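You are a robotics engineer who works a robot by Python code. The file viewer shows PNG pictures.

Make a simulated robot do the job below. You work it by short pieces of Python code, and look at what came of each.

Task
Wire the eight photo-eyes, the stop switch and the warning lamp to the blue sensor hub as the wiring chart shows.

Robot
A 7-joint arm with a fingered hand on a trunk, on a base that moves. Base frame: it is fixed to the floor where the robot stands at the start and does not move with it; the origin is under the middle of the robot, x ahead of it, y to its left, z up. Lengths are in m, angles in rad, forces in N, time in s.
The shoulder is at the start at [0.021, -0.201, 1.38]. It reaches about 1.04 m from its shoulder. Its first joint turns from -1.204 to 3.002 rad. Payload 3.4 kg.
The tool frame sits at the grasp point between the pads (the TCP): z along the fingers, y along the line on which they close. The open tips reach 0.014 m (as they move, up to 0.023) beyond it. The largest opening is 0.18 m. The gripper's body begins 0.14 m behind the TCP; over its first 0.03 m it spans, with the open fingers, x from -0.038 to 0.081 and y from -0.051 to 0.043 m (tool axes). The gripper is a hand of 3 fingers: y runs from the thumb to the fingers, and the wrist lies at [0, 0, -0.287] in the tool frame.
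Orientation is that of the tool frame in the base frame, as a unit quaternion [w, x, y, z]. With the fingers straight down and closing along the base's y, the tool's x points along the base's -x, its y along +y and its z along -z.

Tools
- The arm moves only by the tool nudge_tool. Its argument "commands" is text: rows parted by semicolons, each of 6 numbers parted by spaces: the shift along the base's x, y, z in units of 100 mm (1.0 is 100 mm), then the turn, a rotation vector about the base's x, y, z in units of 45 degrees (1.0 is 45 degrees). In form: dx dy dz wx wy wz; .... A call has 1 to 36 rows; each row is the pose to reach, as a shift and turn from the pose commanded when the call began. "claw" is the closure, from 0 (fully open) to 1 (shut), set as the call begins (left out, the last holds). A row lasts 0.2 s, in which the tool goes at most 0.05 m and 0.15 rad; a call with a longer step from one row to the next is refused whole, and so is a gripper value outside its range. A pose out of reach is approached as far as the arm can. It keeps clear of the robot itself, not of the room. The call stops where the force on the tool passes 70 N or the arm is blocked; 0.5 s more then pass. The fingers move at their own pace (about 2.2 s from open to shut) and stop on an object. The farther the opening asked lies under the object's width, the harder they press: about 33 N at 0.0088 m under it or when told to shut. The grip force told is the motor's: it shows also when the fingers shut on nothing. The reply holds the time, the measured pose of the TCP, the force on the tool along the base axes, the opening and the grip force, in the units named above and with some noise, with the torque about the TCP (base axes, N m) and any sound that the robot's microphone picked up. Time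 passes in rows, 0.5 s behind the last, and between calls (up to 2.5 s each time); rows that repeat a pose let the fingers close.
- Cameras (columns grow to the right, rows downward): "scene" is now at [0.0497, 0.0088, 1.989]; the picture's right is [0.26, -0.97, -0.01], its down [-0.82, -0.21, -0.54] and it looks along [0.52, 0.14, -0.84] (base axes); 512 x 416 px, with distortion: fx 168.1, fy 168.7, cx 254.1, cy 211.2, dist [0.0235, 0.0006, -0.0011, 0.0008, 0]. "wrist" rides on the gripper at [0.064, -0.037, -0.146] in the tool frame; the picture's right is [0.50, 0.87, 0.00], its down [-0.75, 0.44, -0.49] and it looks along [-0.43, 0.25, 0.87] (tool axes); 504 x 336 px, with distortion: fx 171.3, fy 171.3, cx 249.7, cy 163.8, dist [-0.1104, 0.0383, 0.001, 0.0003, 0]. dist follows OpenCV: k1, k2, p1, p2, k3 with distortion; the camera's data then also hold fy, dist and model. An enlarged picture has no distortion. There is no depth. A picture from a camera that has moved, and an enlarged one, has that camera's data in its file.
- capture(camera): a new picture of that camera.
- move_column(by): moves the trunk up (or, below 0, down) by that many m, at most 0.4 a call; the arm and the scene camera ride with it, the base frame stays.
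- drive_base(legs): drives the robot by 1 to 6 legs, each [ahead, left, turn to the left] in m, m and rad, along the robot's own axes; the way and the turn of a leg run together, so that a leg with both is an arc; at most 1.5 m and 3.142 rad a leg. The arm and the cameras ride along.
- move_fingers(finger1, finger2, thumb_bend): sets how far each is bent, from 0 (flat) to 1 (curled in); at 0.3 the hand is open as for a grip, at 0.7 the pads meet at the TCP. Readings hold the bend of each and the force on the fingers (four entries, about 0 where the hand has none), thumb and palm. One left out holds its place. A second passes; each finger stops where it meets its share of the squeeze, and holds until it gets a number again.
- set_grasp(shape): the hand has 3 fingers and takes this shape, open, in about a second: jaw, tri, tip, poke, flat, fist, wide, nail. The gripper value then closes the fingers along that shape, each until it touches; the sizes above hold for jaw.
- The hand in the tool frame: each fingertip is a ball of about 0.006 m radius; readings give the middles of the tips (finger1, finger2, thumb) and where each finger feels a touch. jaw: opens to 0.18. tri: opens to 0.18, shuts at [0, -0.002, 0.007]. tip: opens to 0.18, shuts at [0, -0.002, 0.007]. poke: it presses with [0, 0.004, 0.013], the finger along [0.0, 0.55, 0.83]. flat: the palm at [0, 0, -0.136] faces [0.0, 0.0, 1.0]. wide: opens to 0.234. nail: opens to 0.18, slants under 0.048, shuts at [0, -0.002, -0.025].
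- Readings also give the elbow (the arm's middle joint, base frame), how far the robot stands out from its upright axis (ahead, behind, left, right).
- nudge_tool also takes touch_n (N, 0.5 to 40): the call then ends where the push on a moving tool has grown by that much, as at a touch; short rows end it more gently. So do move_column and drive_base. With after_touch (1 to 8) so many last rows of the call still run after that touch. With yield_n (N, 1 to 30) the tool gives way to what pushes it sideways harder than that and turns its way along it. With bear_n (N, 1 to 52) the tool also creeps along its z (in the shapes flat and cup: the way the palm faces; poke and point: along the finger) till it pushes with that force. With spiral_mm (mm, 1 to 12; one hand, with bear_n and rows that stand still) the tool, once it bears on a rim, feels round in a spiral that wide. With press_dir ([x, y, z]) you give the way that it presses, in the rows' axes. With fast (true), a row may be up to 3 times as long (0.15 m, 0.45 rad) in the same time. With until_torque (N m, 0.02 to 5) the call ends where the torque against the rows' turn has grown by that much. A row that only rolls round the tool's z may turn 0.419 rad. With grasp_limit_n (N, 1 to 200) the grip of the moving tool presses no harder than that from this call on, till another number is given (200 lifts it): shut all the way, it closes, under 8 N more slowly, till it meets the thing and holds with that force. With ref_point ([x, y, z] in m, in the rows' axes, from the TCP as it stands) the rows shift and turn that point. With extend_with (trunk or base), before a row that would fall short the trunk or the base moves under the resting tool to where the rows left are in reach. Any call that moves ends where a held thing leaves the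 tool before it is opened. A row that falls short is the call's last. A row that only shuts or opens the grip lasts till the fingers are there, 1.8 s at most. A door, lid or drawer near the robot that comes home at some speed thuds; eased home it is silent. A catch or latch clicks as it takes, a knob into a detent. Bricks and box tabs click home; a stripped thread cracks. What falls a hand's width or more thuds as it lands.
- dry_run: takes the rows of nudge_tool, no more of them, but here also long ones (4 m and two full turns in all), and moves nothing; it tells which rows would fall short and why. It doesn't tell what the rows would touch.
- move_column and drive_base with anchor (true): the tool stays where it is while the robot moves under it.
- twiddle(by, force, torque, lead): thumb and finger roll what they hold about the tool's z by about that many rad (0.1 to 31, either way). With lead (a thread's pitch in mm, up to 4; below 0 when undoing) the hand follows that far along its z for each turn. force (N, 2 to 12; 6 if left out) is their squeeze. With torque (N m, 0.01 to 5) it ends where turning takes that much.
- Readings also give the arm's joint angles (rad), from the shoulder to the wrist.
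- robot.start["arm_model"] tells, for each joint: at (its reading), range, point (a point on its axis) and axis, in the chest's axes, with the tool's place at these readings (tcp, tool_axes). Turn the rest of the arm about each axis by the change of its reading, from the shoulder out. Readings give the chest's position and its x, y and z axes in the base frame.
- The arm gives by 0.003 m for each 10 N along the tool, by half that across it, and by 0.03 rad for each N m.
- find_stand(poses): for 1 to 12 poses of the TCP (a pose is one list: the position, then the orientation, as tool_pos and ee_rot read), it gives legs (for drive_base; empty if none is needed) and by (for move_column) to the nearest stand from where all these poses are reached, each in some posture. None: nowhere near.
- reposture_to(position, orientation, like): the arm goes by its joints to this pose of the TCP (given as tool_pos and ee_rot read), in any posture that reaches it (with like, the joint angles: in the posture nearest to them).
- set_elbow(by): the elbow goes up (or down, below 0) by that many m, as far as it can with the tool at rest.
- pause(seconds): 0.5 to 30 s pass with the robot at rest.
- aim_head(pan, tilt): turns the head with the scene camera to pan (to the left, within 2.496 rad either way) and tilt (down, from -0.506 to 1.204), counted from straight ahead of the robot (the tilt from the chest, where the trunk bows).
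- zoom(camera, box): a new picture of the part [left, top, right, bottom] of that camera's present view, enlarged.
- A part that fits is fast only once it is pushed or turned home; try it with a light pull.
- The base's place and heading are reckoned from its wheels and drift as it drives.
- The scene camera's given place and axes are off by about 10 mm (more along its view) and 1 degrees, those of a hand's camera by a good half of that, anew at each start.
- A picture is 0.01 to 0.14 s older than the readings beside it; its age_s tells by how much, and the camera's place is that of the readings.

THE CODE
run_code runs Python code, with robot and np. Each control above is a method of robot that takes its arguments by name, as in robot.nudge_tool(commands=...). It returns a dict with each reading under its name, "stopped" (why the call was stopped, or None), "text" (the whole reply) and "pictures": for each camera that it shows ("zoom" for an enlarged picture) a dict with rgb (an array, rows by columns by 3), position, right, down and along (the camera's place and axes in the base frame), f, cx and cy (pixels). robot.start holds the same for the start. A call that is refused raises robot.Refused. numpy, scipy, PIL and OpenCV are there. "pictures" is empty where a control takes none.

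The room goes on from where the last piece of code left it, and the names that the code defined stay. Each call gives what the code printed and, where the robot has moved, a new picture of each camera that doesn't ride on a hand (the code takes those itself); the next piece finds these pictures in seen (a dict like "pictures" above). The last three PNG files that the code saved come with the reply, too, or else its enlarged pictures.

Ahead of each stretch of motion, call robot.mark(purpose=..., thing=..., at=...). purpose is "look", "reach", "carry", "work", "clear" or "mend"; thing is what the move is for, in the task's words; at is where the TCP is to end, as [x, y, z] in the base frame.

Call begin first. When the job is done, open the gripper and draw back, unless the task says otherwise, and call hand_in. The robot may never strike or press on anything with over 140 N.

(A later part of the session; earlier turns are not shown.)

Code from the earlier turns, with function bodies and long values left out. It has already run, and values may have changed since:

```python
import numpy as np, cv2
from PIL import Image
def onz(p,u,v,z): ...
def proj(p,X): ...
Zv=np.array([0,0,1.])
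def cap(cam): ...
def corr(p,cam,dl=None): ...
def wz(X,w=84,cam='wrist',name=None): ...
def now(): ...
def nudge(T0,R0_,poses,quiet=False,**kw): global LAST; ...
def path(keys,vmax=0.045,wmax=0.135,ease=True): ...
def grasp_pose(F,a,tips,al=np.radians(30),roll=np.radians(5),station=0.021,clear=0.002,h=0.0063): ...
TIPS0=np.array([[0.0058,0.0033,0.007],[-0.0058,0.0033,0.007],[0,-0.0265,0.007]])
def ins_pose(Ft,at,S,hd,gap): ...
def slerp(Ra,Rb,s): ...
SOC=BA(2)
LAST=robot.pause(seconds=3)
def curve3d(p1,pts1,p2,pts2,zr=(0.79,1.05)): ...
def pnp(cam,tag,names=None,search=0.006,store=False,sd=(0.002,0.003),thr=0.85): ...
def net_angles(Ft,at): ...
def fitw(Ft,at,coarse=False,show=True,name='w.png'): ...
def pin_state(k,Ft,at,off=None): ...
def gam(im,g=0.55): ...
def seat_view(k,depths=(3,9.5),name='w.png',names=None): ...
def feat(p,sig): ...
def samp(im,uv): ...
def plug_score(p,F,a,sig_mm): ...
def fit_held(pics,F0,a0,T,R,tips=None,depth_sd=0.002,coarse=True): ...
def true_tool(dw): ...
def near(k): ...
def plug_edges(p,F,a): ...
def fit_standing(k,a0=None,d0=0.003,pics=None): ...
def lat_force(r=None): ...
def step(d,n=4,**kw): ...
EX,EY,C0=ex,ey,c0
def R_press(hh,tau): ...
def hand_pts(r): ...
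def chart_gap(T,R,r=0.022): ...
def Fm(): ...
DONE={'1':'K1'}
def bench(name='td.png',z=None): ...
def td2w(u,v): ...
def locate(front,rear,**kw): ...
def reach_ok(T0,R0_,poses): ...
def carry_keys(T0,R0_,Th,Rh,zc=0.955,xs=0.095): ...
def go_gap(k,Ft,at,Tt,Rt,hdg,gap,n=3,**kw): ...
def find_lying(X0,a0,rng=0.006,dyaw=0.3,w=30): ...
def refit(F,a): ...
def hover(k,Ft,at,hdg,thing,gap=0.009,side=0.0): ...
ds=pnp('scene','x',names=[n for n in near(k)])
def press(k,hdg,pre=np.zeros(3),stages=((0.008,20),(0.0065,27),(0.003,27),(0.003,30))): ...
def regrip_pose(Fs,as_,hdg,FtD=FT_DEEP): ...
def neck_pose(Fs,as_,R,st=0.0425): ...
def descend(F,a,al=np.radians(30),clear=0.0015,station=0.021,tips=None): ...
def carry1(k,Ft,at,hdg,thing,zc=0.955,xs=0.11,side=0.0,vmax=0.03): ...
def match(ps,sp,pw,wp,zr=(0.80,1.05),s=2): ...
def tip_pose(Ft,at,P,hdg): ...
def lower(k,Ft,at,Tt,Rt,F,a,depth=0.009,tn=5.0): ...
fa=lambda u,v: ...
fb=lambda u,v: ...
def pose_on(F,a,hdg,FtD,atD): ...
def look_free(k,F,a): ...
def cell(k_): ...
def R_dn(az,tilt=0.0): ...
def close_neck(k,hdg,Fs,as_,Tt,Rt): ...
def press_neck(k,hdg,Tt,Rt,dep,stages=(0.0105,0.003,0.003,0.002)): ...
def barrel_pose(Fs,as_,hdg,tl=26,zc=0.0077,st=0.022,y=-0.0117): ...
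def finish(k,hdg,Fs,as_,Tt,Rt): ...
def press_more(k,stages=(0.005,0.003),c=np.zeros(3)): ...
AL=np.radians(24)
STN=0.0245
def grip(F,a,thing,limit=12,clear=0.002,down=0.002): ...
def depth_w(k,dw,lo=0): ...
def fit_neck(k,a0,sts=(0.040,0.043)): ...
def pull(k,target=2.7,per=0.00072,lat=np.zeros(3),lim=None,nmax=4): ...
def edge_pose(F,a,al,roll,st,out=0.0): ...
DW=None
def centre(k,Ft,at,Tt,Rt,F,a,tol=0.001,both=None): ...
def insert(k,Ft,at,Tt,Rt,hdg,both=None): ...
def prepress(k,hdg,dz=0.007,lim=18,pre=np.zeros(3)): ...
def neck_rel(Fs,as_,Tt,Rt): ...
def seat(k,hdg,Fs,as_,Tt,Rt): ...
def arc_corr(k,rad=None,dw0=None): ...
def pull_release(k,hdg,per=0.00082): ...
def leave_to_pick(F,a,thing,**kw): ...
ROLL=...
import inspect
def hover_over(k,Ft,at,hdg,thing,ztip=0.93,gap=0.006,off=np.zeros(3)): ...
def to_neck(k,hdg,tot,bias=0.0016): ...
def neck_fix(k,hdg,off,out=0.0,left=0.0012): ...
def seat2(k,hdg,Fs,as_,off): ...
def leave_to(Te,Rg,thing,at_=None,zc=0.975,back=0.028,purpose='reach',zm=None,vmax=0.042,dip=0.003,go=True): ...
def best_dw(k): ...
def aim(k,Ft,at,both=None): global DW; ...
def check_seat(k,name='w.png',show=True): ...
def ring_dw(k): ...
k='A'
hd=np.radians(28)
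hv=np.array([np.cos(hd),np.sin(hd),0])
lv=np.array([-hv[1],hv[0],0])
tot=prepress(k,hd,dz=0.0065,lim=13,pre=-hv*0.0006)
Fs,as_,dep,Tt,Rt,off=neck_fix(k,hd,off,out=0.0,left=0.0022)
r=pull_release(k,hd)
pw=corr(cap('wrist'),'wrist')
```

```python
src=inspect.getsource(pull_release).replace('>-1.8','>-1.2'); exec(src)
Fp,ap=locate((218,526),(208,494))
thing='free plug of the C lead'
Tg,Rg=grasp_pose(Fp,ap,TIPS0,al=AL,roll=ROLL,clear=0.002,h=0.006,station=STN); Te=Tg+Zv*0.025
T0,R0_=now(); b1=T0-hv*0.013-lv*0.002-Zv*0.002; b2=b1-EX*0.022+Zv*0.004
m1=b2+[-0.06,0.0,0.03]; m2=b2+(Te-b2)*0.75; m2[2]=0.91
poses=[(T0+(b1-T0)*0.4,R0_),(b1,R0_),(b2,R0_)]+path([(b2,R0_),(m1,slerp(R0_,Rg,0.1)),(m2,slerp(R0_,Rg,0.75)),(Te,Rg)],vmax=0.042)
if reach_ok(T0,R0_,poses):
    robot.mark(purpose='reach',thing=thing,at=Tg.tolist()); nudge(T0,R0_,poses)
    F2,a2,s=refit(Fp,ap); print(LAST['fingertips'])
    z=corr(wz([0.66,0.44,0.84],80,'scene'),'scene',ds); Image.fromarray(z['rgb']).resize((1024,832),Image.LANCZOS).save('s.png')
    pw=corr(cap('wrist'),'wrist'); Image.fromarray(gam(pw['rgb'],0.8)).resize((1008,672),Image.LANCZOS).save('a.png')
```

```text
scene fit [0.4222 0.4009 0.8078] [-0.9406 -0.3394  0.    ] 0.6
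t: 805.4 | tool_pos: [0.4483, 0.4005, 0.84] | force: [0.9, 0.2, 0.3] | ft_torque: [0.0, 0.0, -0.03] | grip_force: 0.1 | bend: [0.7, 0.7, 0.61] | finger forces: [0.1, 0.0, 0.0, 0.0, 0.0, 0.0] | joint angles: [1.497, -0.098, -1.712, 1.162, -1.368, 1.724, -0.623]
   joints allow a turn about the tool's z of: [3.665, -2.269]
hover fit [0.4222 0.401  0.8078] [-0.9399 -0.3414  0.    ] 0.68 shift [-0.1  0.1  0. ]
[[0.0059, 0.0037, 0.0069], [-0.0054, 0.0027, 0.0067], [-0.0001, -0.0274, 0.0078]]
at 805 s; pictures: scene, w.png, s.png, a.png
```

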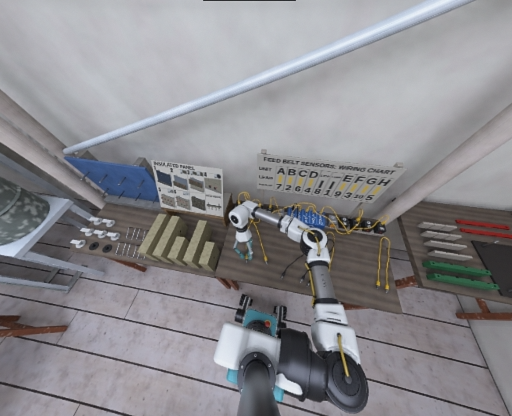

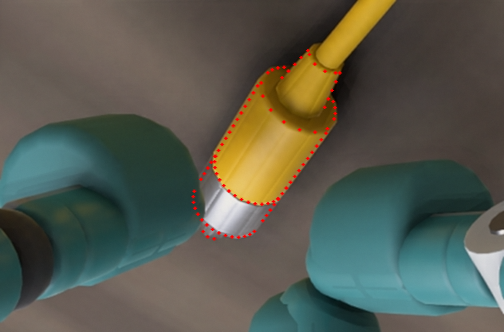

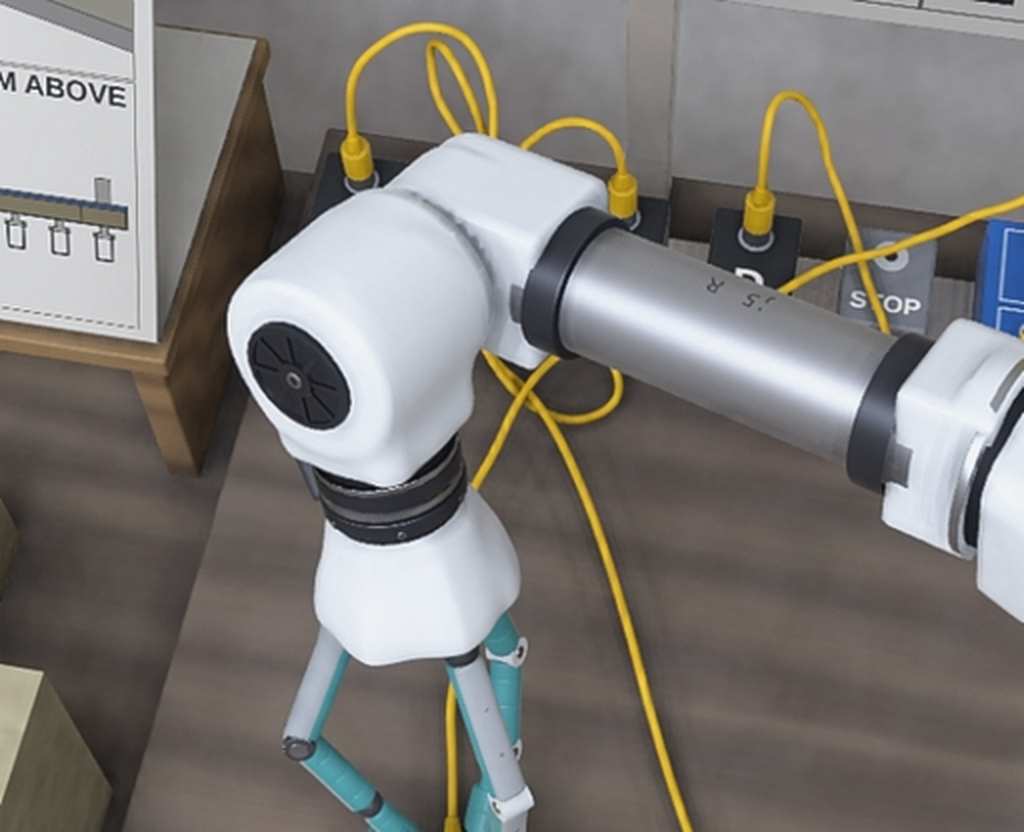

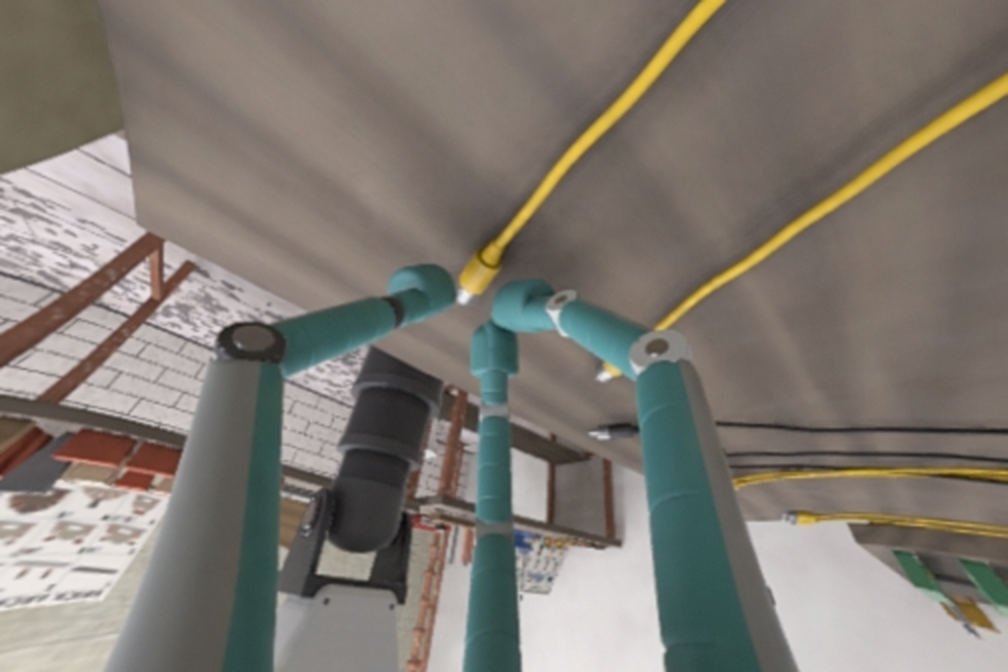

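```python
Ft,at=grip(F2,a2,thing)
k='6'; hd=np.radians(33); thing='plug of the C lead to port 6'
Ft,at=carry1(k,Ft,at,hd,thing,zc=0.975,xs=0.125,side=-0.01)
dw=pnp('wrist','x',names=near(k))
pw=corr(cap('wrist'),'wrist',dw); Image.fromarray(gam(pw['rgb'],0.8)).resize((1008,672),Image.LANCZOS).save('a.png')
ps=corr(wz([0.70,0.34,0.86],90,'scene'),'scene',ds); Image.fromarray(ps['rgb']).resize((1024,832),Image.LANCZOS).save('s.png')
```

```text
wrist fit [0.4222 0.401  0.8078] [-0.9401 -0.341   0.    ] 0.68 shift [ 0. -0.  0.]
stopped: stopped in row 9: the force on the tool changed by as much as was asked; the commanded pose now lies on the row's line, as far along as the tool got | t: 807.6 | tool_pos: [0.4504, 0.4007, 0.8176] | force: [0.8, -0.3, 1.3] | ft_torque: [0.03, 0.0, 0.0] | grip_force: 0.1 | bend: [0.7, 0.7, 0.6] | finger forces: [0.0, 0.1, 0.0, 0.1, 0.0, 0.0] | joint angles: [1.466, -0.115, -1.735, 1.114, -1.386, 1.71, -0.651]
   joints allow a turn about the tool's z of: [3.665, -2.269]
   stopped in row 9: the force on the tool changed by as much as was asked; the commanded pose now lies on the row's line, as far along as the tool got
   off [-0.2 -0.   2.4]
t: 809.0 | tool_pos: [0.4514, 0.4003, 0.8158] | force: [-0.8, 0.0, 1.8] | mean force: [-0.46, 1.24, 2.29] | ft_torque: [0.02, 0.02, -0.01] | grip_force: 8.9 | bend: [0.71, 0.71, 0.62] | finger forces: [0.1, 0.0, 0.1, 0.1, 11.1, 0.0] | joint angles: [1.464, -0.115, -1.737, 1.112, -1.388, 1.709, -0.654]
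   touch: [-, -, [-0.0007, -0.0189, 0.0069]]
   joints allow a turn about the tool's z of: [3.665, -2.269]
   in hand F [-0.0217 -0.0107  0.0172] a [-0.9153 -0.0127  0.4026] tilt 23.7 stations [27.5 19.9 23.8] radii [12.2 12.2 10.6]
   score 0.47
   contact angles toward tips (f1,f2,thumb) [-10.   6.   5.]
   tips [[0.0048, 0.0011, 0.0069], [-0.0027, 0.0009, 0.0082], [-0.0001, -0.0207, 0.0062]]
t: 814.3 | tool_pos: [0.6356, 0.1596, 0.9743] | force: [0.9, 0.2, -0.2] | ft_torque: [-0.02, 0.03, 0.03] | grip_force: 7.8 | bend: [0.71, 0.71, 0.63] | finger forces: [0.0, 0.0, 0.0, 0.0, 7.5, 0.0] | joint angles: [1.6, 1.178, -1.716, 2.332, -2.731, 0.639, -0.398]
   touch: [-, -, [0.0005, -0.0171, 0.0082]]
   joints allow a turn about the tool's z of: [5.411, -2.793]
   in hand F [-0.0223 -0.0107  0.0155] a [-0.9595  0.0017  0.2818] tilt 16.4 stations [27.5 19.4 23.8] radii [12.4 12.6 10.5]
   score 0.45
   contact angles toward tips (f1,f2,thumb) [-1. 10. 13.]
   turned in hand by 7.4
   pnp wrist 4 [-1.3 -1.4  0.1  0.5 -1.3 -1.8] rms 0.23
at 814 s; pictures: scene, w.png, a.png, s.png
```

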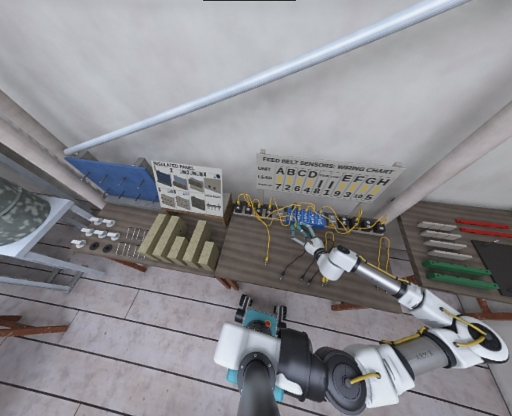

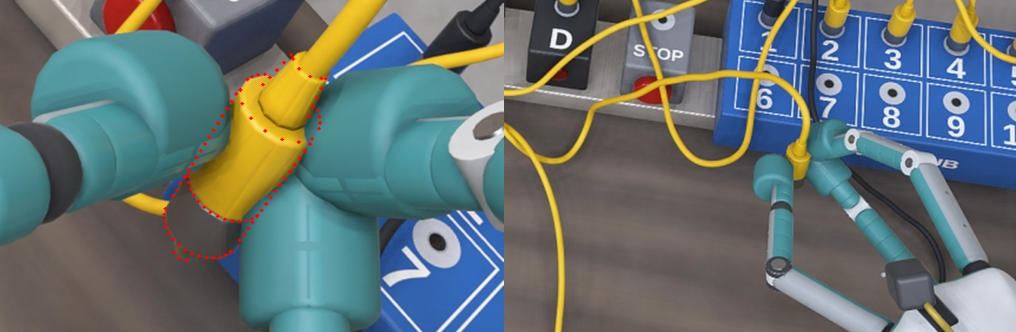

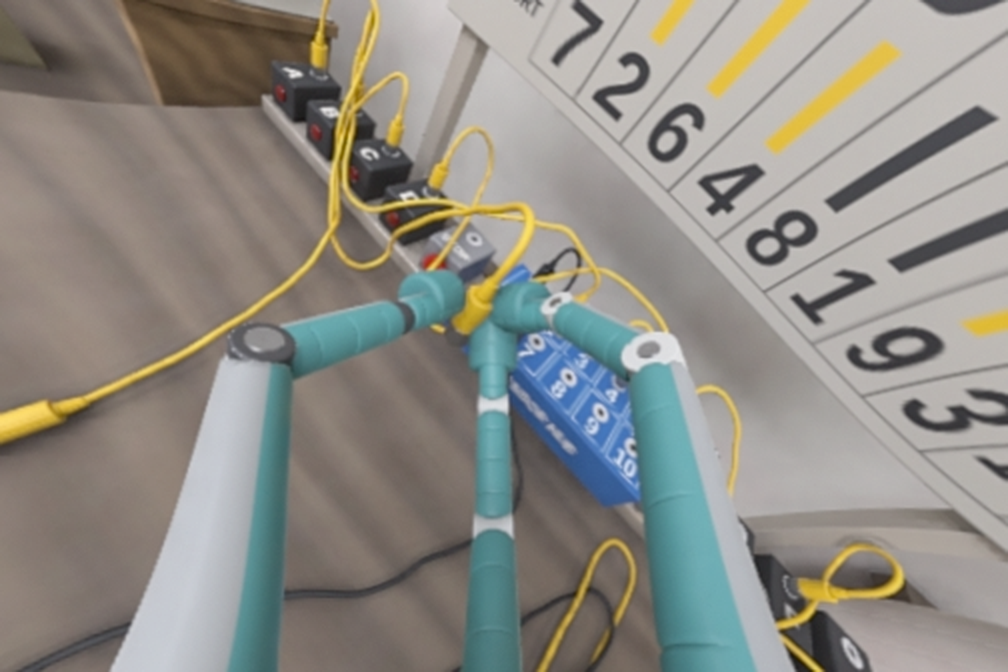

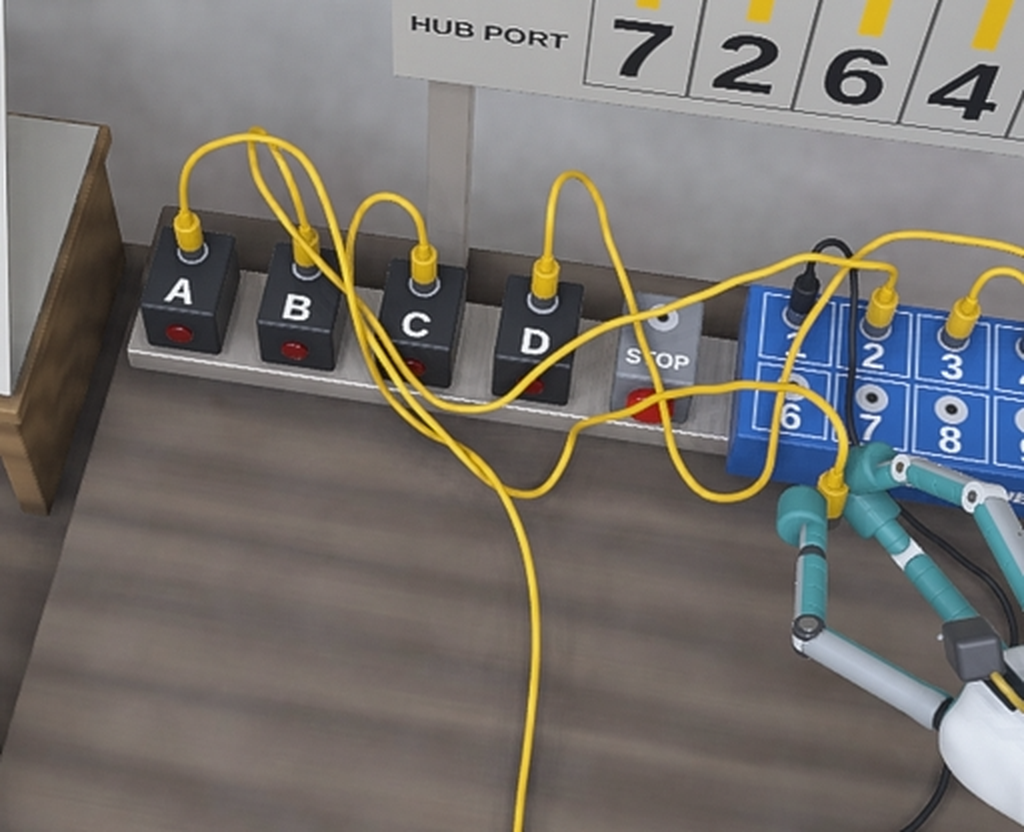

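```python
z=corr(wz([0.70,0.42,0.88],36,'scene'),'scene',ds); Image.fromarray(z['rgb']).resize((1024,832),Image.LANCZOS).save('b.png')
pw2=corr(wz([0.72,0.30,0.89],200),'wrist',dw); Image.fromarray(gam(pw2['rgb'],0.8)).resize((1008,672),Image.LANCZOS).save('a.png')
for zz in (0.87,0.885,0.90,0.915,0.93,0.945):
    print(zz,[ (onz(ps,u/2,v/2,zz).round(3).tolist(), (proj(pw2,onz(ps,u/2,v/2,zz))[0]*2).round().tolist()) for u,v in ((825,295),(790,355),(725,497),(662,400))])
```

```text
0.87 [([0.82, 0.184, 0.87], [837.0, 538.0]), ([0.775, 0.197, 0.87], [758.0, 548.0]), ([0.676, 0.218, 0.87], [545.0, 596.0]), ([0.727, 0.262, 0.87], [582.0, 461.0])]
0.885 [([0.81, 0.185, 0.885], [842.0, 523.0]), ([0.765, 0.198, 0.885], [760.0, 532.0]), ([0.668, 0.219, 0.885], [537.0, 579.0]), ([0.718, 0.262, 0.885], [577.0, 441.0])]
0.9 [([0.799, 0.186, 0.9], [847.0, 507.0]), ([0.755, 0.199, 0.9], [763.0, 515.0]), ([0.66, 0.219, 0.9], [529.0, 560.0]), ([0.71, 0.262, 0.9], [572.0, 418.0])]
0.915 [([0.789, 0.188, 0.915], [853.0, 489.0]), ([0.745, 0.2, 0.915], [766.0, 495.0]), ([0.652, 0.22, 0.915], [519.0, 538.0]), ([0.701, 0.262, 0.915], [566.0, 392.0])]
0.93 [([0.778, 0.189, 0.93], [860.0, 469.0]), ([0.736, 0.201, 0.93], [769.0, 473.0]), ([0.644, 0.221, 0.93], [508.0, 512.0]), ([0.692, 0.262, 0.93], [559.0, 363.0])]
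0.945 [([0.768, 0.19, 0.945], [868.0, 446.0]), ([0.726, 0.203, 0.945], [773.0, 448.0]), ([0.635, 0.222, 0.945], [495.0, 482.0]), ([0.683, 0.262, 0.945], [551.0, 329.0])]
at 814 s; pictures: b.png, a.png
```

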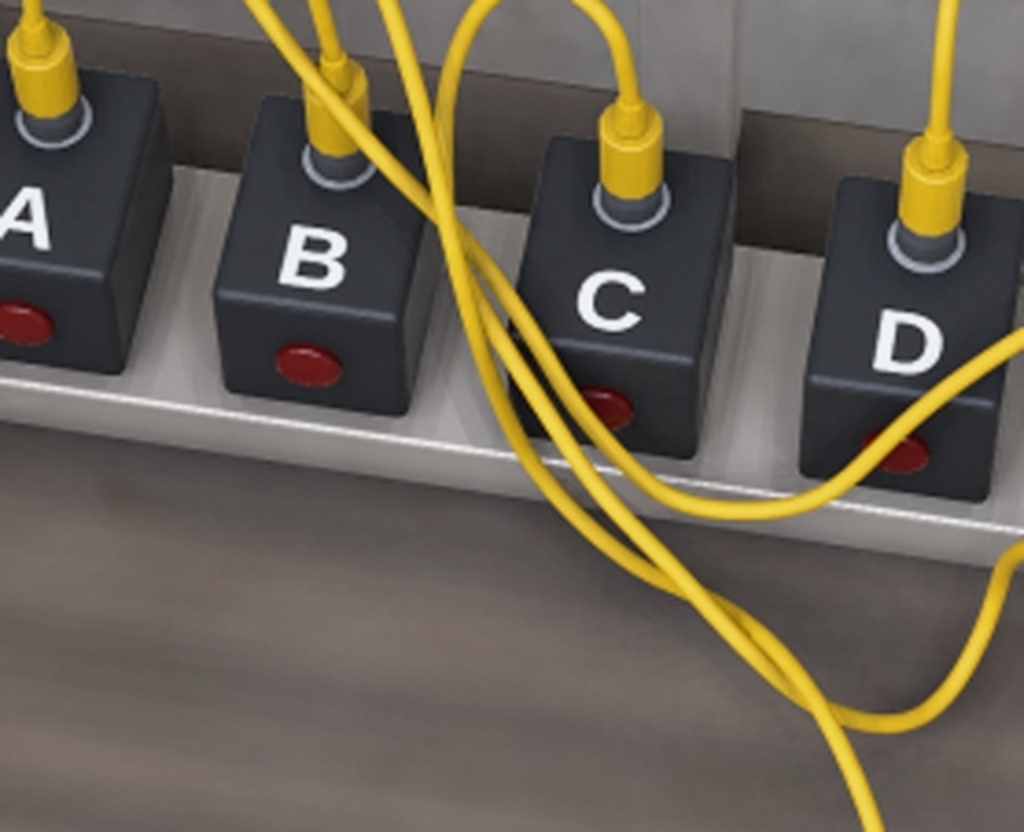

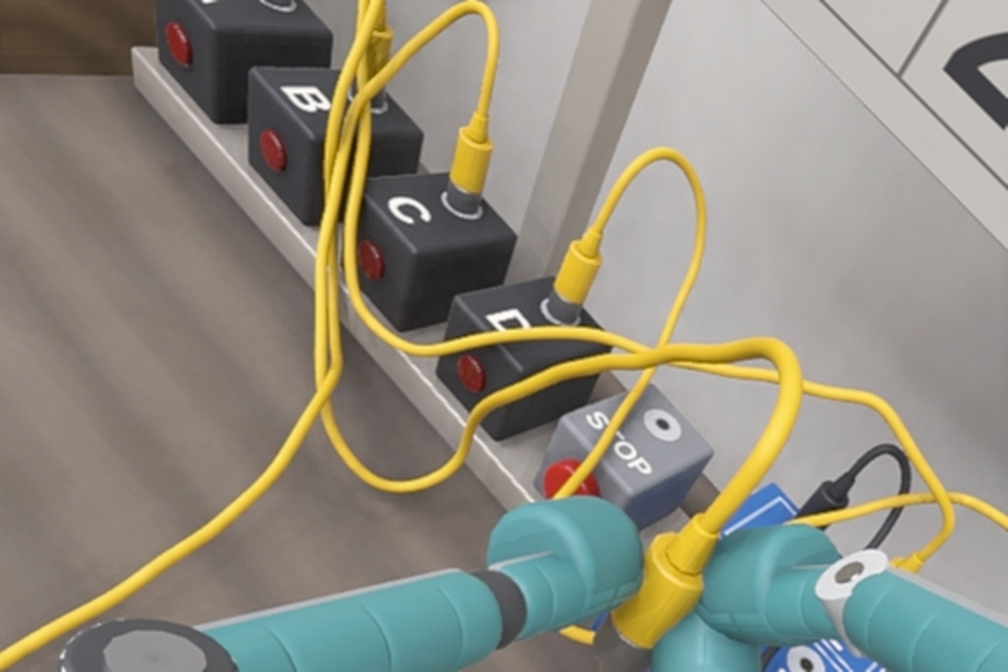

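```python
hv=np.array([np.cos(hd),np.sin(hd),0]); lv=np.array([-hv[1],hv[0],0])
T0,R0_=now(); Th,Rh=ins_pose(Ft,at,SOC[k]-EY*0.006-EX*0.004,hd,0.030)
m=T0+(Th-T0)*np.array([0.7,0.6,0.45])
poses=path([(T0,R0_),(m,slerp(R0_,Rh,0.8)),(Th,Rh)],vmax=0.022,wmax=0.08)
assert reach_ok(T0,R0_,poses)
robot.mark(purpose='carry',thing=thing,at=(Th-Zv*0.024).tolist()); nudge(T0,R0_,poses)
Ft,at,Tt,Rt,F,a=aim(k,Ft,at)
pw2=corr(wz(SOC[k]+Zv*0.01,150),'wrist',DW); Image.fromarray(gam(pw2['rgb'],0.8)).resize((1008,672),Image.LANCZOS).save('a.png')
ps2=corr(wz(SOC[k]+Zv*0.01,36,'scene'),'scene',ds); Image.fromarray(ps2['rgb']).resize((1024,832),Image.LANCZOS).save('s.png')
```

```text
t: 816.7 | tool_pos: [0.751, 0.1761, 0.9302] | force: [0.1, -0.3, -0.5] | ft_torque: [0.03, 0.0, -0.01] | grip_force: 9.1 | bend: [0.71, 0.71, 0.63] | finger forces: [0.0, 0.0, 0.0, 0.0, 7.4, 0.0] | joint angles: [1.121, 0.983, -1.292, 1.939, -2.827, 0.424, -0.576]
   touch: [-, -, [-0.0002, -0.017, 0.0075]]
   joints allow a turn about the tool's z of: [5.585, -2.443]
   pnp wrist 4 [-0.7 -1.3 -0.9  0.9 -1.5 -1.6] rms 0.26
   wrist only: tip-hole [-3.1 -1.5 30.1] axis [ 0.049  0.028 -0.998] score 0.5
   both: tip-hole [-3.1 -1.4 29.7] axis [ 0.024  0.021 -0.999] ang 20
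   in hand F [-0.0221 -0.0106  0.017 ] a [-0.9462 -0.0008  0.3236] tilt 18.9 stations [27.8 19.8 24.1] radii [12.2 12.5 10.7]
at 817 s; pictures: scene, w.png, a.png, s.png
```

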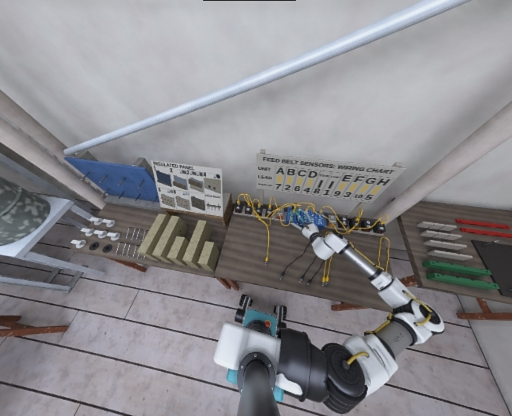

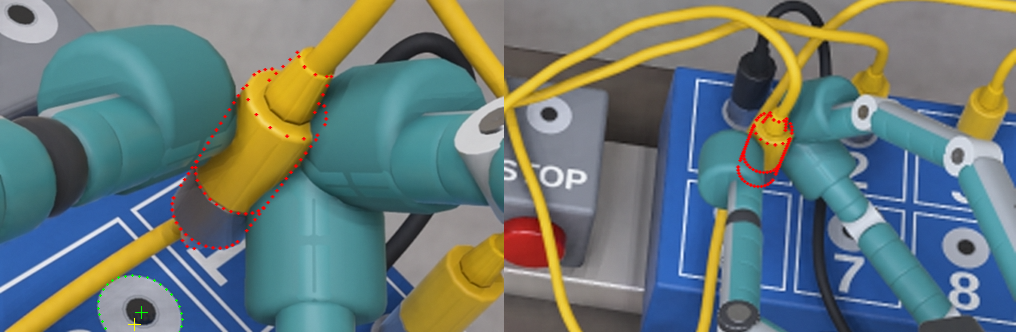

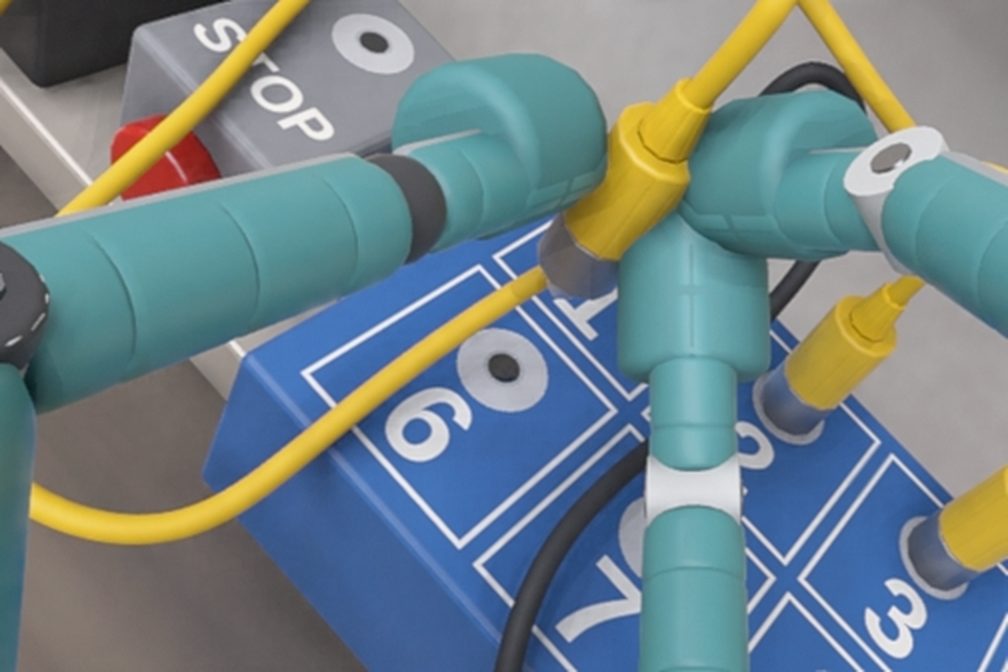

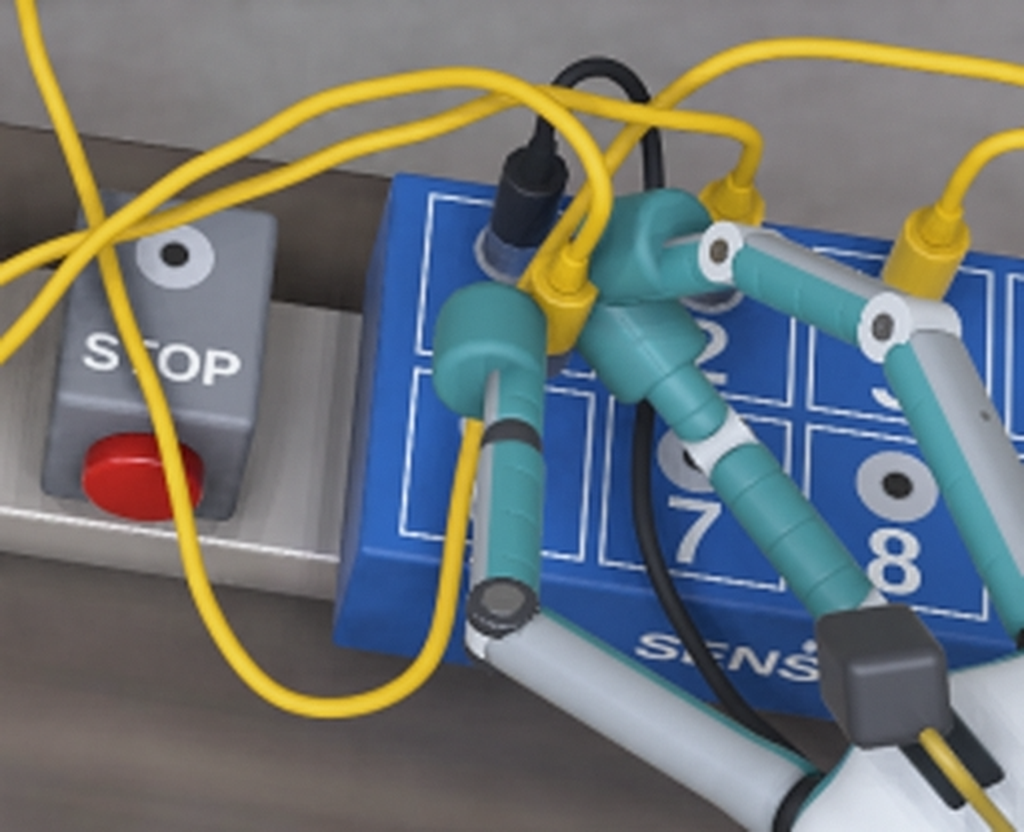

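```python
def match2(ps,sp,pw,wp,zr=(0.80,1.05),s=2):
    wp=np.array(wp,float)/s; W=np.vstack([np.linspace(wp[i],wp[i+1],60) for i in range(len(wp)-1)]); out=[]
    for (u,v) in sp:
        zs=np.arange(zr[0],zr[1],0.0005); X=np.array([onz(ps,u/s,v/s,z) for z in zs]); uv=proj(pw,X)
        dd=np.min(np.linalg.norm(uv[:,None]-W[None],axis=2),axis=1); i=dd.argmin(); ok=zs[dd<dd[i]+1.5]
        print((u,v),X[i].round(4),'res',dd[i].round(1),'z range',ok.min().round(3),ok.max().round(3)); out.append(X[i])
    return np.array(out)
X=match2(ps2,[(522,290),(476,425),(463,500),(452,580),(438,640)],pw2,[(545,275),(480,315),(420,360),(350,415),(280,470),(220,510),(140,533)],zr=(0.83,0.93))
print((X-SOC[k])@np.stack([EX,EY,Zv],1)*1000)
X=match2(ps2,[(645,420),(642,500),(655,570),(680,630)],pw2,[(648,455),(600,497),(555,550),(525,610),(508,670)],zr=(0.83,0.93))
print((X-SOC['7'])@np.stack([EX,EY,Zv],1)*1000)
```

```text
(522, 290) [0.7863 0.1942 0.8785] res 41.2 z range 0.866 0.889
(476, 425) [0.7492 0.1988 0.8775] res 0.2 z range 0.876 0.879
(463, 500) [0.7337 0.1982 0.8705] res 0.3 z range 0.869 0.872
(452, 580) [0.7168 0.1971 0.864 ] res 0.3 z range 0.863 0.865
(438, 640) [0.7045 0.1973 0.858 ] res 0.3 z range 0.857 0.859
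[[ 28.3509  -0.9917  14.1767]
 [ -8.2635   6.6676  13.1767]
 [-23.8026   7.34     6.1767]
 [-40.7419   7.5408  -0.3233]
 [-52.9551   8.8045  -6.3233]]
(645, 420) [0.7655 0.1618 0.8685] res 0.1 z range 0.865 0.871
(642, 500) [0.7444 0.1598 0.869 ] res 0.2 z range 0.865 0.871
(655, 570) [0.7296 0.1543 0.8655] res 0.1 z range 0.862 0.868
(680, 630) [0.7226 0.1456 0.854 ] res 17.0 z range 0.837 0.867
[[  4.9646  12.436    4.1767]
 [-16.2042  12.1316   4.6767]
 [-31.4917   7.8557   1.1767]
 [-39.113   -0.2155 -10.3233]]
at 817 s; pictures: none, as the robot has not moved
```

```python
Th,Rh=ins_pose(Ft,at,SOC[k]-EY*0.0075,hd,0.0035)
poses=[(Tt+(Th-Tt)*np.array([min(1,s*2.2),min(1,s*2.2),s]),slerp(Rt,Rh,min(1,s*2))) for s in (0.2,0.5,0.8,1)]
nudge(Tt,Rt,poses)
Ft,at,Tt,Rt,F,a=aim(k,Ft,at)
```

```text
t: 817.9 | tool_pos: [0.7569, 0.1713, 0.9056] | force: [0.8, 0.8, 0.0] | ft_torque: [0.0, 0.03, 0.03] | grip_force: 8.2 | bend: [0.71, 0.71, 0.63] | finger forces: [0.0, 0.0, 0.0, 0.0, 7.6, 0.1] | joint angles: [1.044, 0.958, -1.225, 1.866, -2.684, 0.403, -0.764]
   touch: [-, -, [0.0003, -0.0174, 0.0081]]
   joints allow a turn about the tool's z of: [5.76, -2.443]
   pnp wrist 3 [-1.4 -0.3 -0.8  0.3 -1.5 -1.7] rms 0.2
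   wrist only: tip-hole [ 0.9 -7.9  4. ] axis [-0.021 -0.015 -1.   ] score 0.45
   both: tip-hole [ 1.  -7.7  3.8] axis [-0.024 -0.015 -1.   ] ang 19
   in hand F [-0.0223 -0.0103  0.0169] a [-0.9538  0.0002  0.3005] tilt 17.5 stations [28.  19.9 24.2] radii [12.  12.4 11.1]
at 818 s; pictures: scene, w.png
```

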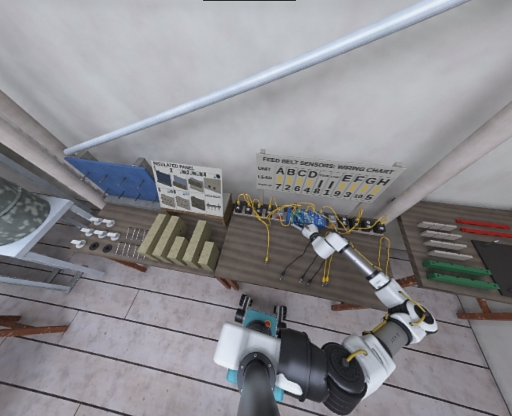

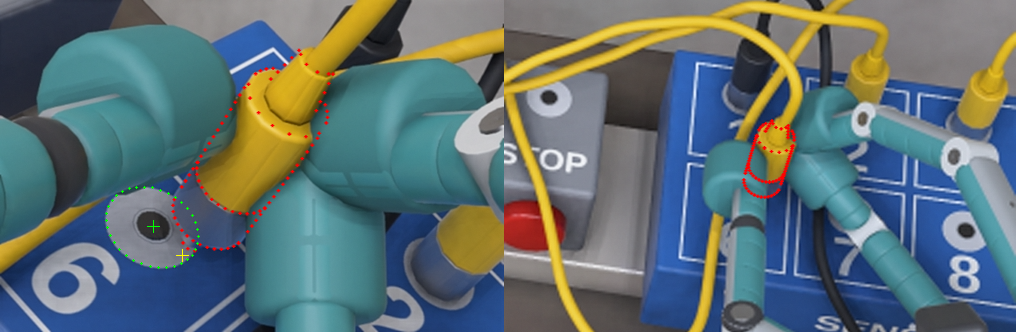

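```python
Th,Rh=ins_pose(Ft,at,SOC[k],hd,0.0016)
nudge(Tt,Rt,[(Tt+(Th-Tt)*np.array([s,s,min(1,s*2.5)]),slerp(Rt,Rh,s)) for s in (0.35,0.75,1)])
Ft,at,Tt,Rt,F,a=aim(k,Ft,at)
```

```text
t: 818.9 | tool_pos: [0.7537, 0.1789, 0.9034] | force: [0.4, 0.1, -0.1] | ft_torque: [0.0, 0.0, -0.02] | grip_force: 9.0 | bend: [0.71, 0.71, 0.63] | finger forces: [0.0, 0.1, 0.0, 0.0, 7.4, 0.0] | joint angles: [0.942, 0.935, -1.126, 1.869, -2.714, 0.398, -0.799]
   touch: [-, -, [0.0011, -0.0167, 0.0081]]
   joints allow a turn about the tool's z of: [5.76, -2.443]
   pnp wrist 3 [-0.5  0.5  1.   1.4 -2.2 -1.3] rms 0.31
   wrist only: tip-hole [-0.2  0.6  1.4] axis [ 0.033  0.014 -0.999] score 0.48
   both: tip-hole [-0.2  0.6  1.4] axis [ 0.031  0.015 -0.999] ang 20
   in hand F [-0.0223 -0.0103  0.0175] a [-0.9428  0.0077  0.3334] tilt 19.5 stations [28.  20.1 24.6] radii [12.2 12.5 10.8]
at 819 s; pictures: scene, w.png
```

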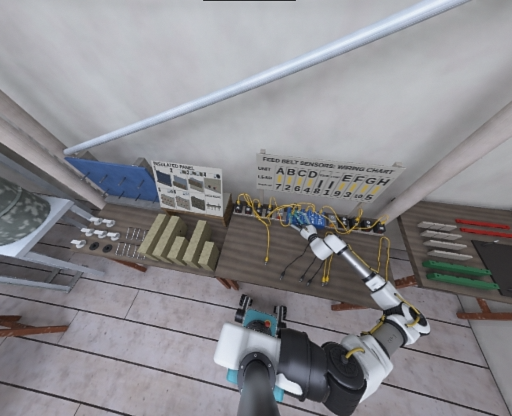

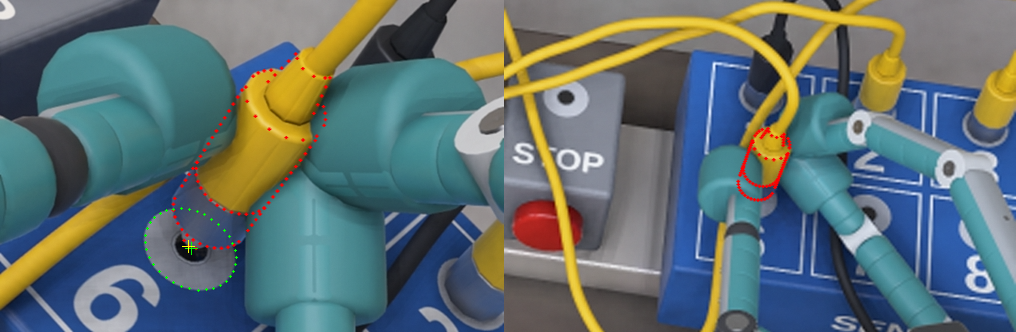

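```python
lower(k,Ft,at,Tt,Rt,F,a,depth=0.0075,tn=4.0)
Fs,as_,dep,Tt,Rt=check_seat(k)
if dep>2.5 and -as_[2]>np.cos(np.radians(6)):
    tot=prepress(k,hd,dz=0.0065,lim=13,pre=np.clip(as_*[1,1,0]*0.02,-0.001,0.001))
    Fs,as_,dep,Tt,Rt=check_seat(k)
```

```text
stopped: stopped in row 4: the force on the tool changed by as much as was asked; the commanded pose now lies on the row's line, as far along as the tool got | t: 820.8 | tool_pos: [0.7545, 0.1779, 0.8978] | force: [-0.1, 0.2, 2.2] | ft_torque: [0.03, 0.04, 0.0] | grip_force: 11.2 | bend: [0.71, 0.71, 0.63] | finger forces: [0.0, 0.0, 0.0, 0.0, 11.2, 0.0] | joint angles: [0.845, 0.911, -1.019, 1.843, -2.63, 0.387, -0.944]
   touch: [-, -, [-0.0001, -0.0169, 0.0078]]
   joints allow a turn about the tool's z of: [5.76, -2.443]
   stopped in row 4: the force on the tool changed by as much as was asked; the commanded pose now lies on the row's line, as far along as the tool got
   pnp wrist 3 [-0.6  0.1  0.6  0.6 -1.6 -2.6] rms 0.17
   standing in 6 depth mm 2.9 axis [ 0.006  0.019 -1.   ] lean 1.2 score [0.46, 0.38]
   in hand F [-0.022  -0.0104  0.0174] a [-0.9493 -0.0099  0.3142] tilt 18.3 stations [28.1 21.4 24.2] radii [11.  11.5 10.3]
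   contact angles toward tips (f1,f2,thumb) [ 3. 16. 18.]
t: 822.5 | tool_pos: [0.7545, 0.1789, 0.8949] | force: [-1.1, -0.3, 4.7] | ft_torque: [0.03, 0.03, 0.01] | grip_force: 5.0 | bend: [0.7, 0.71, 0.63] | finger forces: [0.0, 0.0, 0.0, 0.0, 7.0, 0.0] | joint angles: [0.808, 0.901, -0.986, 1.833, -2.62, 0.377, -0.981]
   touch: [-, -, [0.0014, -0.0168, 0.0085]]
   joints allow a turn about the tool's z of: [5.76, -2.269]
   pnp wrist 2 [-1.1 -0.  -0.2 -0.1 -0.7 -1. ] rms 0.06
   standing in 6 depth mm 4.9 axis [-0.078 -0.077 -0.994] lean 6.3 score [0.4, 0.33]
   in hand F [-0.0189 -0.0099  0.0177] a [-0.9807  0.026   0.194 ] tilt 11.2 stations [25.1 18.3 21.7] radii [11.6 13.5 12.9]
   contact angles toward tips (f1,f2,thumb) [22. 29. 36.]
at 823 s; pictures: scene, w.png
```

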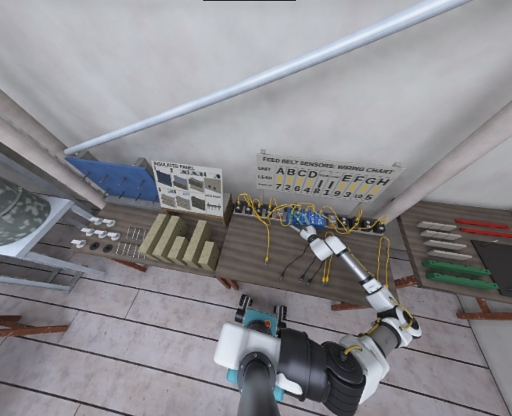

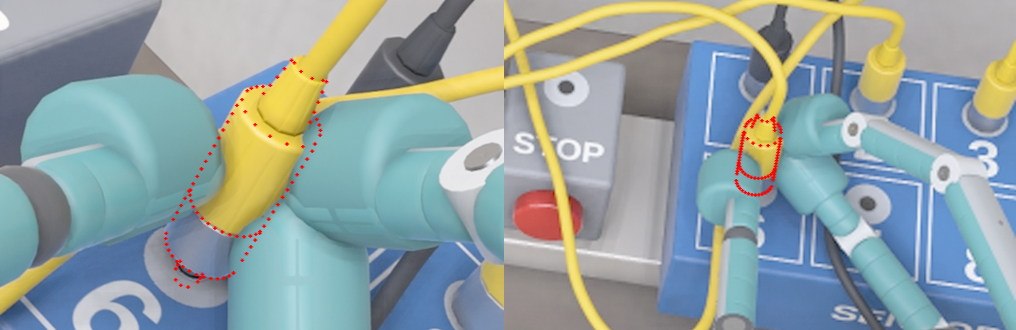

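```python
Fs,as_,dep,Tt,Rt,off=to_neck(k,hd,tot,bias=0.0006); print(LAST['stopped'])
```

```text
t: 825.0 | tool_pos: [0.7558, 0.179, 0.8962] | force: [0.0, -0.3, 0.3] | mean force: [-0.32, -0.26, 0.16] | ft_torque: [-0.04, -0.01, 0.01] | grip_force: 0.1 | bend: [0.7, 0.7, 0.61] | finger forces: [0.0, 0.0, 0.0, 0.0, 0.0, 0.0] | joint angles: [0.817, 0.901, -0.99, 1.834, -2.613, 0.387, -0.984]
   tips [[0.0065, 0.0034, 0.0085], [-0.0047, 0.0027, 0.0077], [0.0005, -0.0262, 0.0076]] gap 0.0153
   pnp wrist 3 [-0.4  0.5 -0.1  0.8 -1.7 -2.1] rms 0.23
   standing in 6 depth mm 3.7 axis [-0.063 -0.067 -0.996] lean 5.3 score [0.57, 0.45]
   in hand F [-0.0206 -0.0105  0.0168] a [-0.9766  0.0243  0.2138] tilt 12.3 stations [27.9 17.2 23. ] radii [14.8 14.7 15.8]
   contact angles toward tips (f1,f2,thumb) [15. 22. 31.]
   pnp wrist 4 [ 0.1  0.5  0.7  0.8 -0.5 -2.3] rms 0.51
   standing in 6 depth mm 3.3 axis [-0.043 -0.063 -0.997] lean 4.4 score [0.56, 0.51]
   in hand F [-0.0393 -0.0063  0.0238] a [-0.9071  0.0268  0.4201] tilt 24.8 stations [47.7 37.9 43.4] radii [12.2 10.  18.9]
   contact angles toward tips (f1,f2,thumb) [-23.  -2.  -4.]
   free fit [-0.039  -0.0067  0.0229] [-0.9248  0.003   0.3805] 0.62 neck offset tool [ 1.3 -1.1 -0.8] world [-0.6  0.9  1.5]
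   neck outward -0.4 left 1.2 up 1.4
None
at 826 s; pictures: scene, w.png
```

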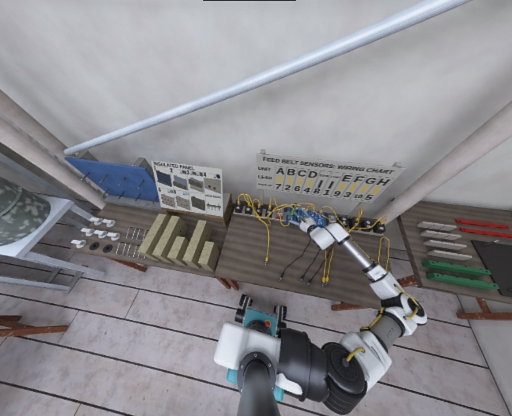

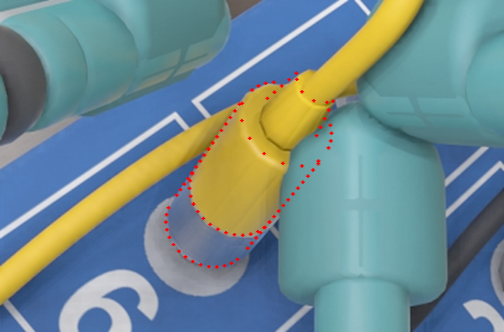

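```python
snap=seat2(k,hd,Fs,as_,off)
```

```text
closed [[0.0045, 0.0002, 0.0067], [-0.0031, 0.002, 0.0067], [-0.0007, -0.0123, 0.0067]] gap 14.3 4.8 [-0.9, -0.4, -0.3]
   pnp wrist 3 [ 0.  -0.2  1.1  1.3 -0.7  0.4] rms 0.24
   standing in 6 depth mm 4.0 axis [-0.051 -0.074 -0.996] lean 5.1 score [0.5, 0.3]
   in hand F [-0.0411 -0.0059  0.0248] a [-0.9121  0.0318  0.4088] tilt 24.1 stations [48.9 41.9 44.5] radii [7.9 9.2 5. ]
   contact angles toward tips (f1,f2,thumb) [-19.   2.  -1.]
   upright by lean [-2.2 -3.2 -0. ] by pose [-3.8 -2.8 -0. ]
t: 829.1 | tool_pos: [0.756, 0.1847, 0.9174] | force: [-0.3, 0.4, 8.2] | ft_torque: [0.07, -0.05, 0.0] | grip_force: 9.6 | bend: [0.71, 0.71, 0.66] | finger forces: [0.1, 0.0, 0.0, 0.0, 6.5, 0.1] | joint angles: [1.044, 0.892, -1.115, 1.826, -2.34, 0.62, -1.1]
   touch: [-, -, [-0.0009, -0.0093, 0.0067]]
   joints allow a turn about the tool's z of: [5.585, -2.967]
   [[0.0037, 0.0, 0.0078], [-0.0016, 0.002, 0.0077], [-0.0007, -0.0123, 0.0067]]
   pnp wrist 3 [-0.7 -0.   0.4 -0.2 -0.2 -0.7] rms 0.08
   depth 5.3 0.49 [-0.01   -0.0236 -0.9997]
t: 829.8 | tool_pos: [0.7566, 0.1832, 0.9113] | force: [0.4, 1.1, 10.8] | ft_torque: [0.09, -0.01, 0.02] | grip_force: 10.0 | bend: [0.71, 0.71, 0.66] | finger forces: [0.0, 0.0, 0.0, 0.0, 7.1, 0.0] | joint angles: [1.033, 0.892, -1.117, 1.82, -2.347, 0.607, -1.1]
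   touch: [-, -, [-0.0013, -0.0097, 0.0064]]
   joints allow a turn about the tool's z of: [5.585, -2.967]
   heard: snap
   [[0.0037, 0.0, 0.0078], [-0.0016, 0.002, 0.0077], [-0.0007, -0.0123, 0.0067]]
   pnp wrist 3 [-1.2  0.8  0.4  1.1 -2.3 -3.1] rms 0.32
   depth 10.1 0.48 [ 0.0033 -0.0072 -1.    ]
   SNAP True
at 830 s; pictures: scene, w.png, s.png
```

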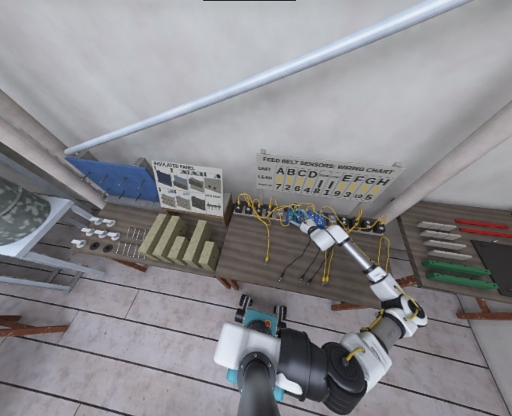

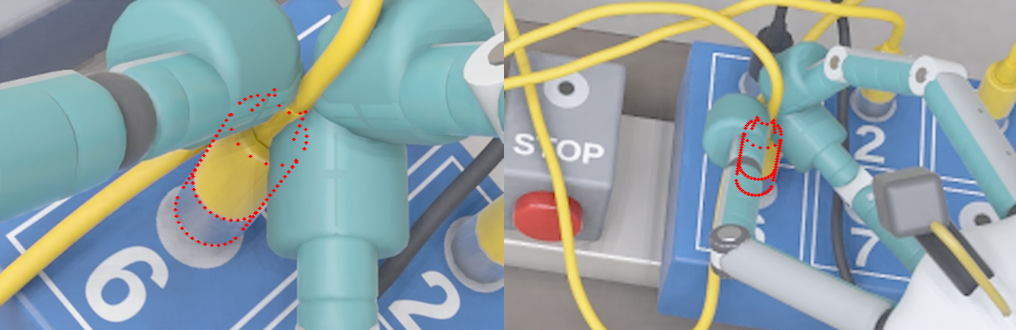

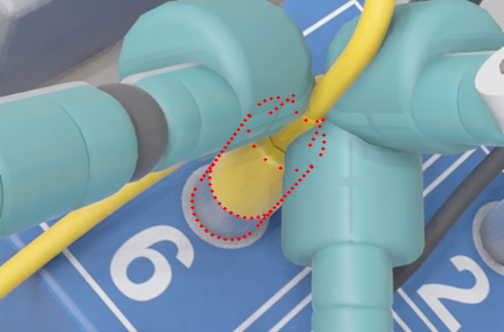

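```python
r=pull_release(k,hd); print(r)
if r[1]>9: DONE['6']='L2'
out=bench()
pw=corr(cap('wrist'),'wrist',ring_dw(k)); Image.fromarray(gam(pw['rgb'],0.8)).resize((1008,672),Image.LANCZOS).save('a.png')
```

```text
pull [-0.3  0.5  0. ] [-0.3, 0.5, 0.0] [0.7575, 0.1838, 0.9155] 1.4 None
   pull [-0.04  0.04 -1.06] [0.0, 0.8, -0.8] [0.7551, 0.1848, 0.9168] 0.1 None
t: 834.6 | tool_pos: [0.7555, 0.1827, 0.9167] | force: [-0.2, -0.6, -1.2] | mean force: [0.09, -0.13, -0.04] | ft_torque: [0.0, 0.01, -0.03] | grip_force: 0.0 | bend: [0.7, 0.7, 0.61] | finger forces: [0.0, 0.0, 0.0, 0.0, 0.1, 0.0] | joint angles: [1.047, 0.895, -1.114, 1.833, -2.334, 0.637, -1.103]
   tips [[0.0057, 0.0028, 0.0073], [-0.0064, 0.0022, 0.0078], [-0.0001, -0.0266, 0.0071]] gap 0.0144
   pnp wrist 4 [-1.1  0.5  0.4  1.7 -1.8 -1.8] rms 0.42
   depth 10.6 0.59 [ 0.0325 -0.0131 -0.9994]
(np.float64(-1.06), np.float64(10.623258351558714))
   pnp wrist 4 [-1.1  0.5  0.4  1.7 -1.8 -1.8] rms 0.42
at 835 s; pictures: scene, w.png, td.png, a.png
```

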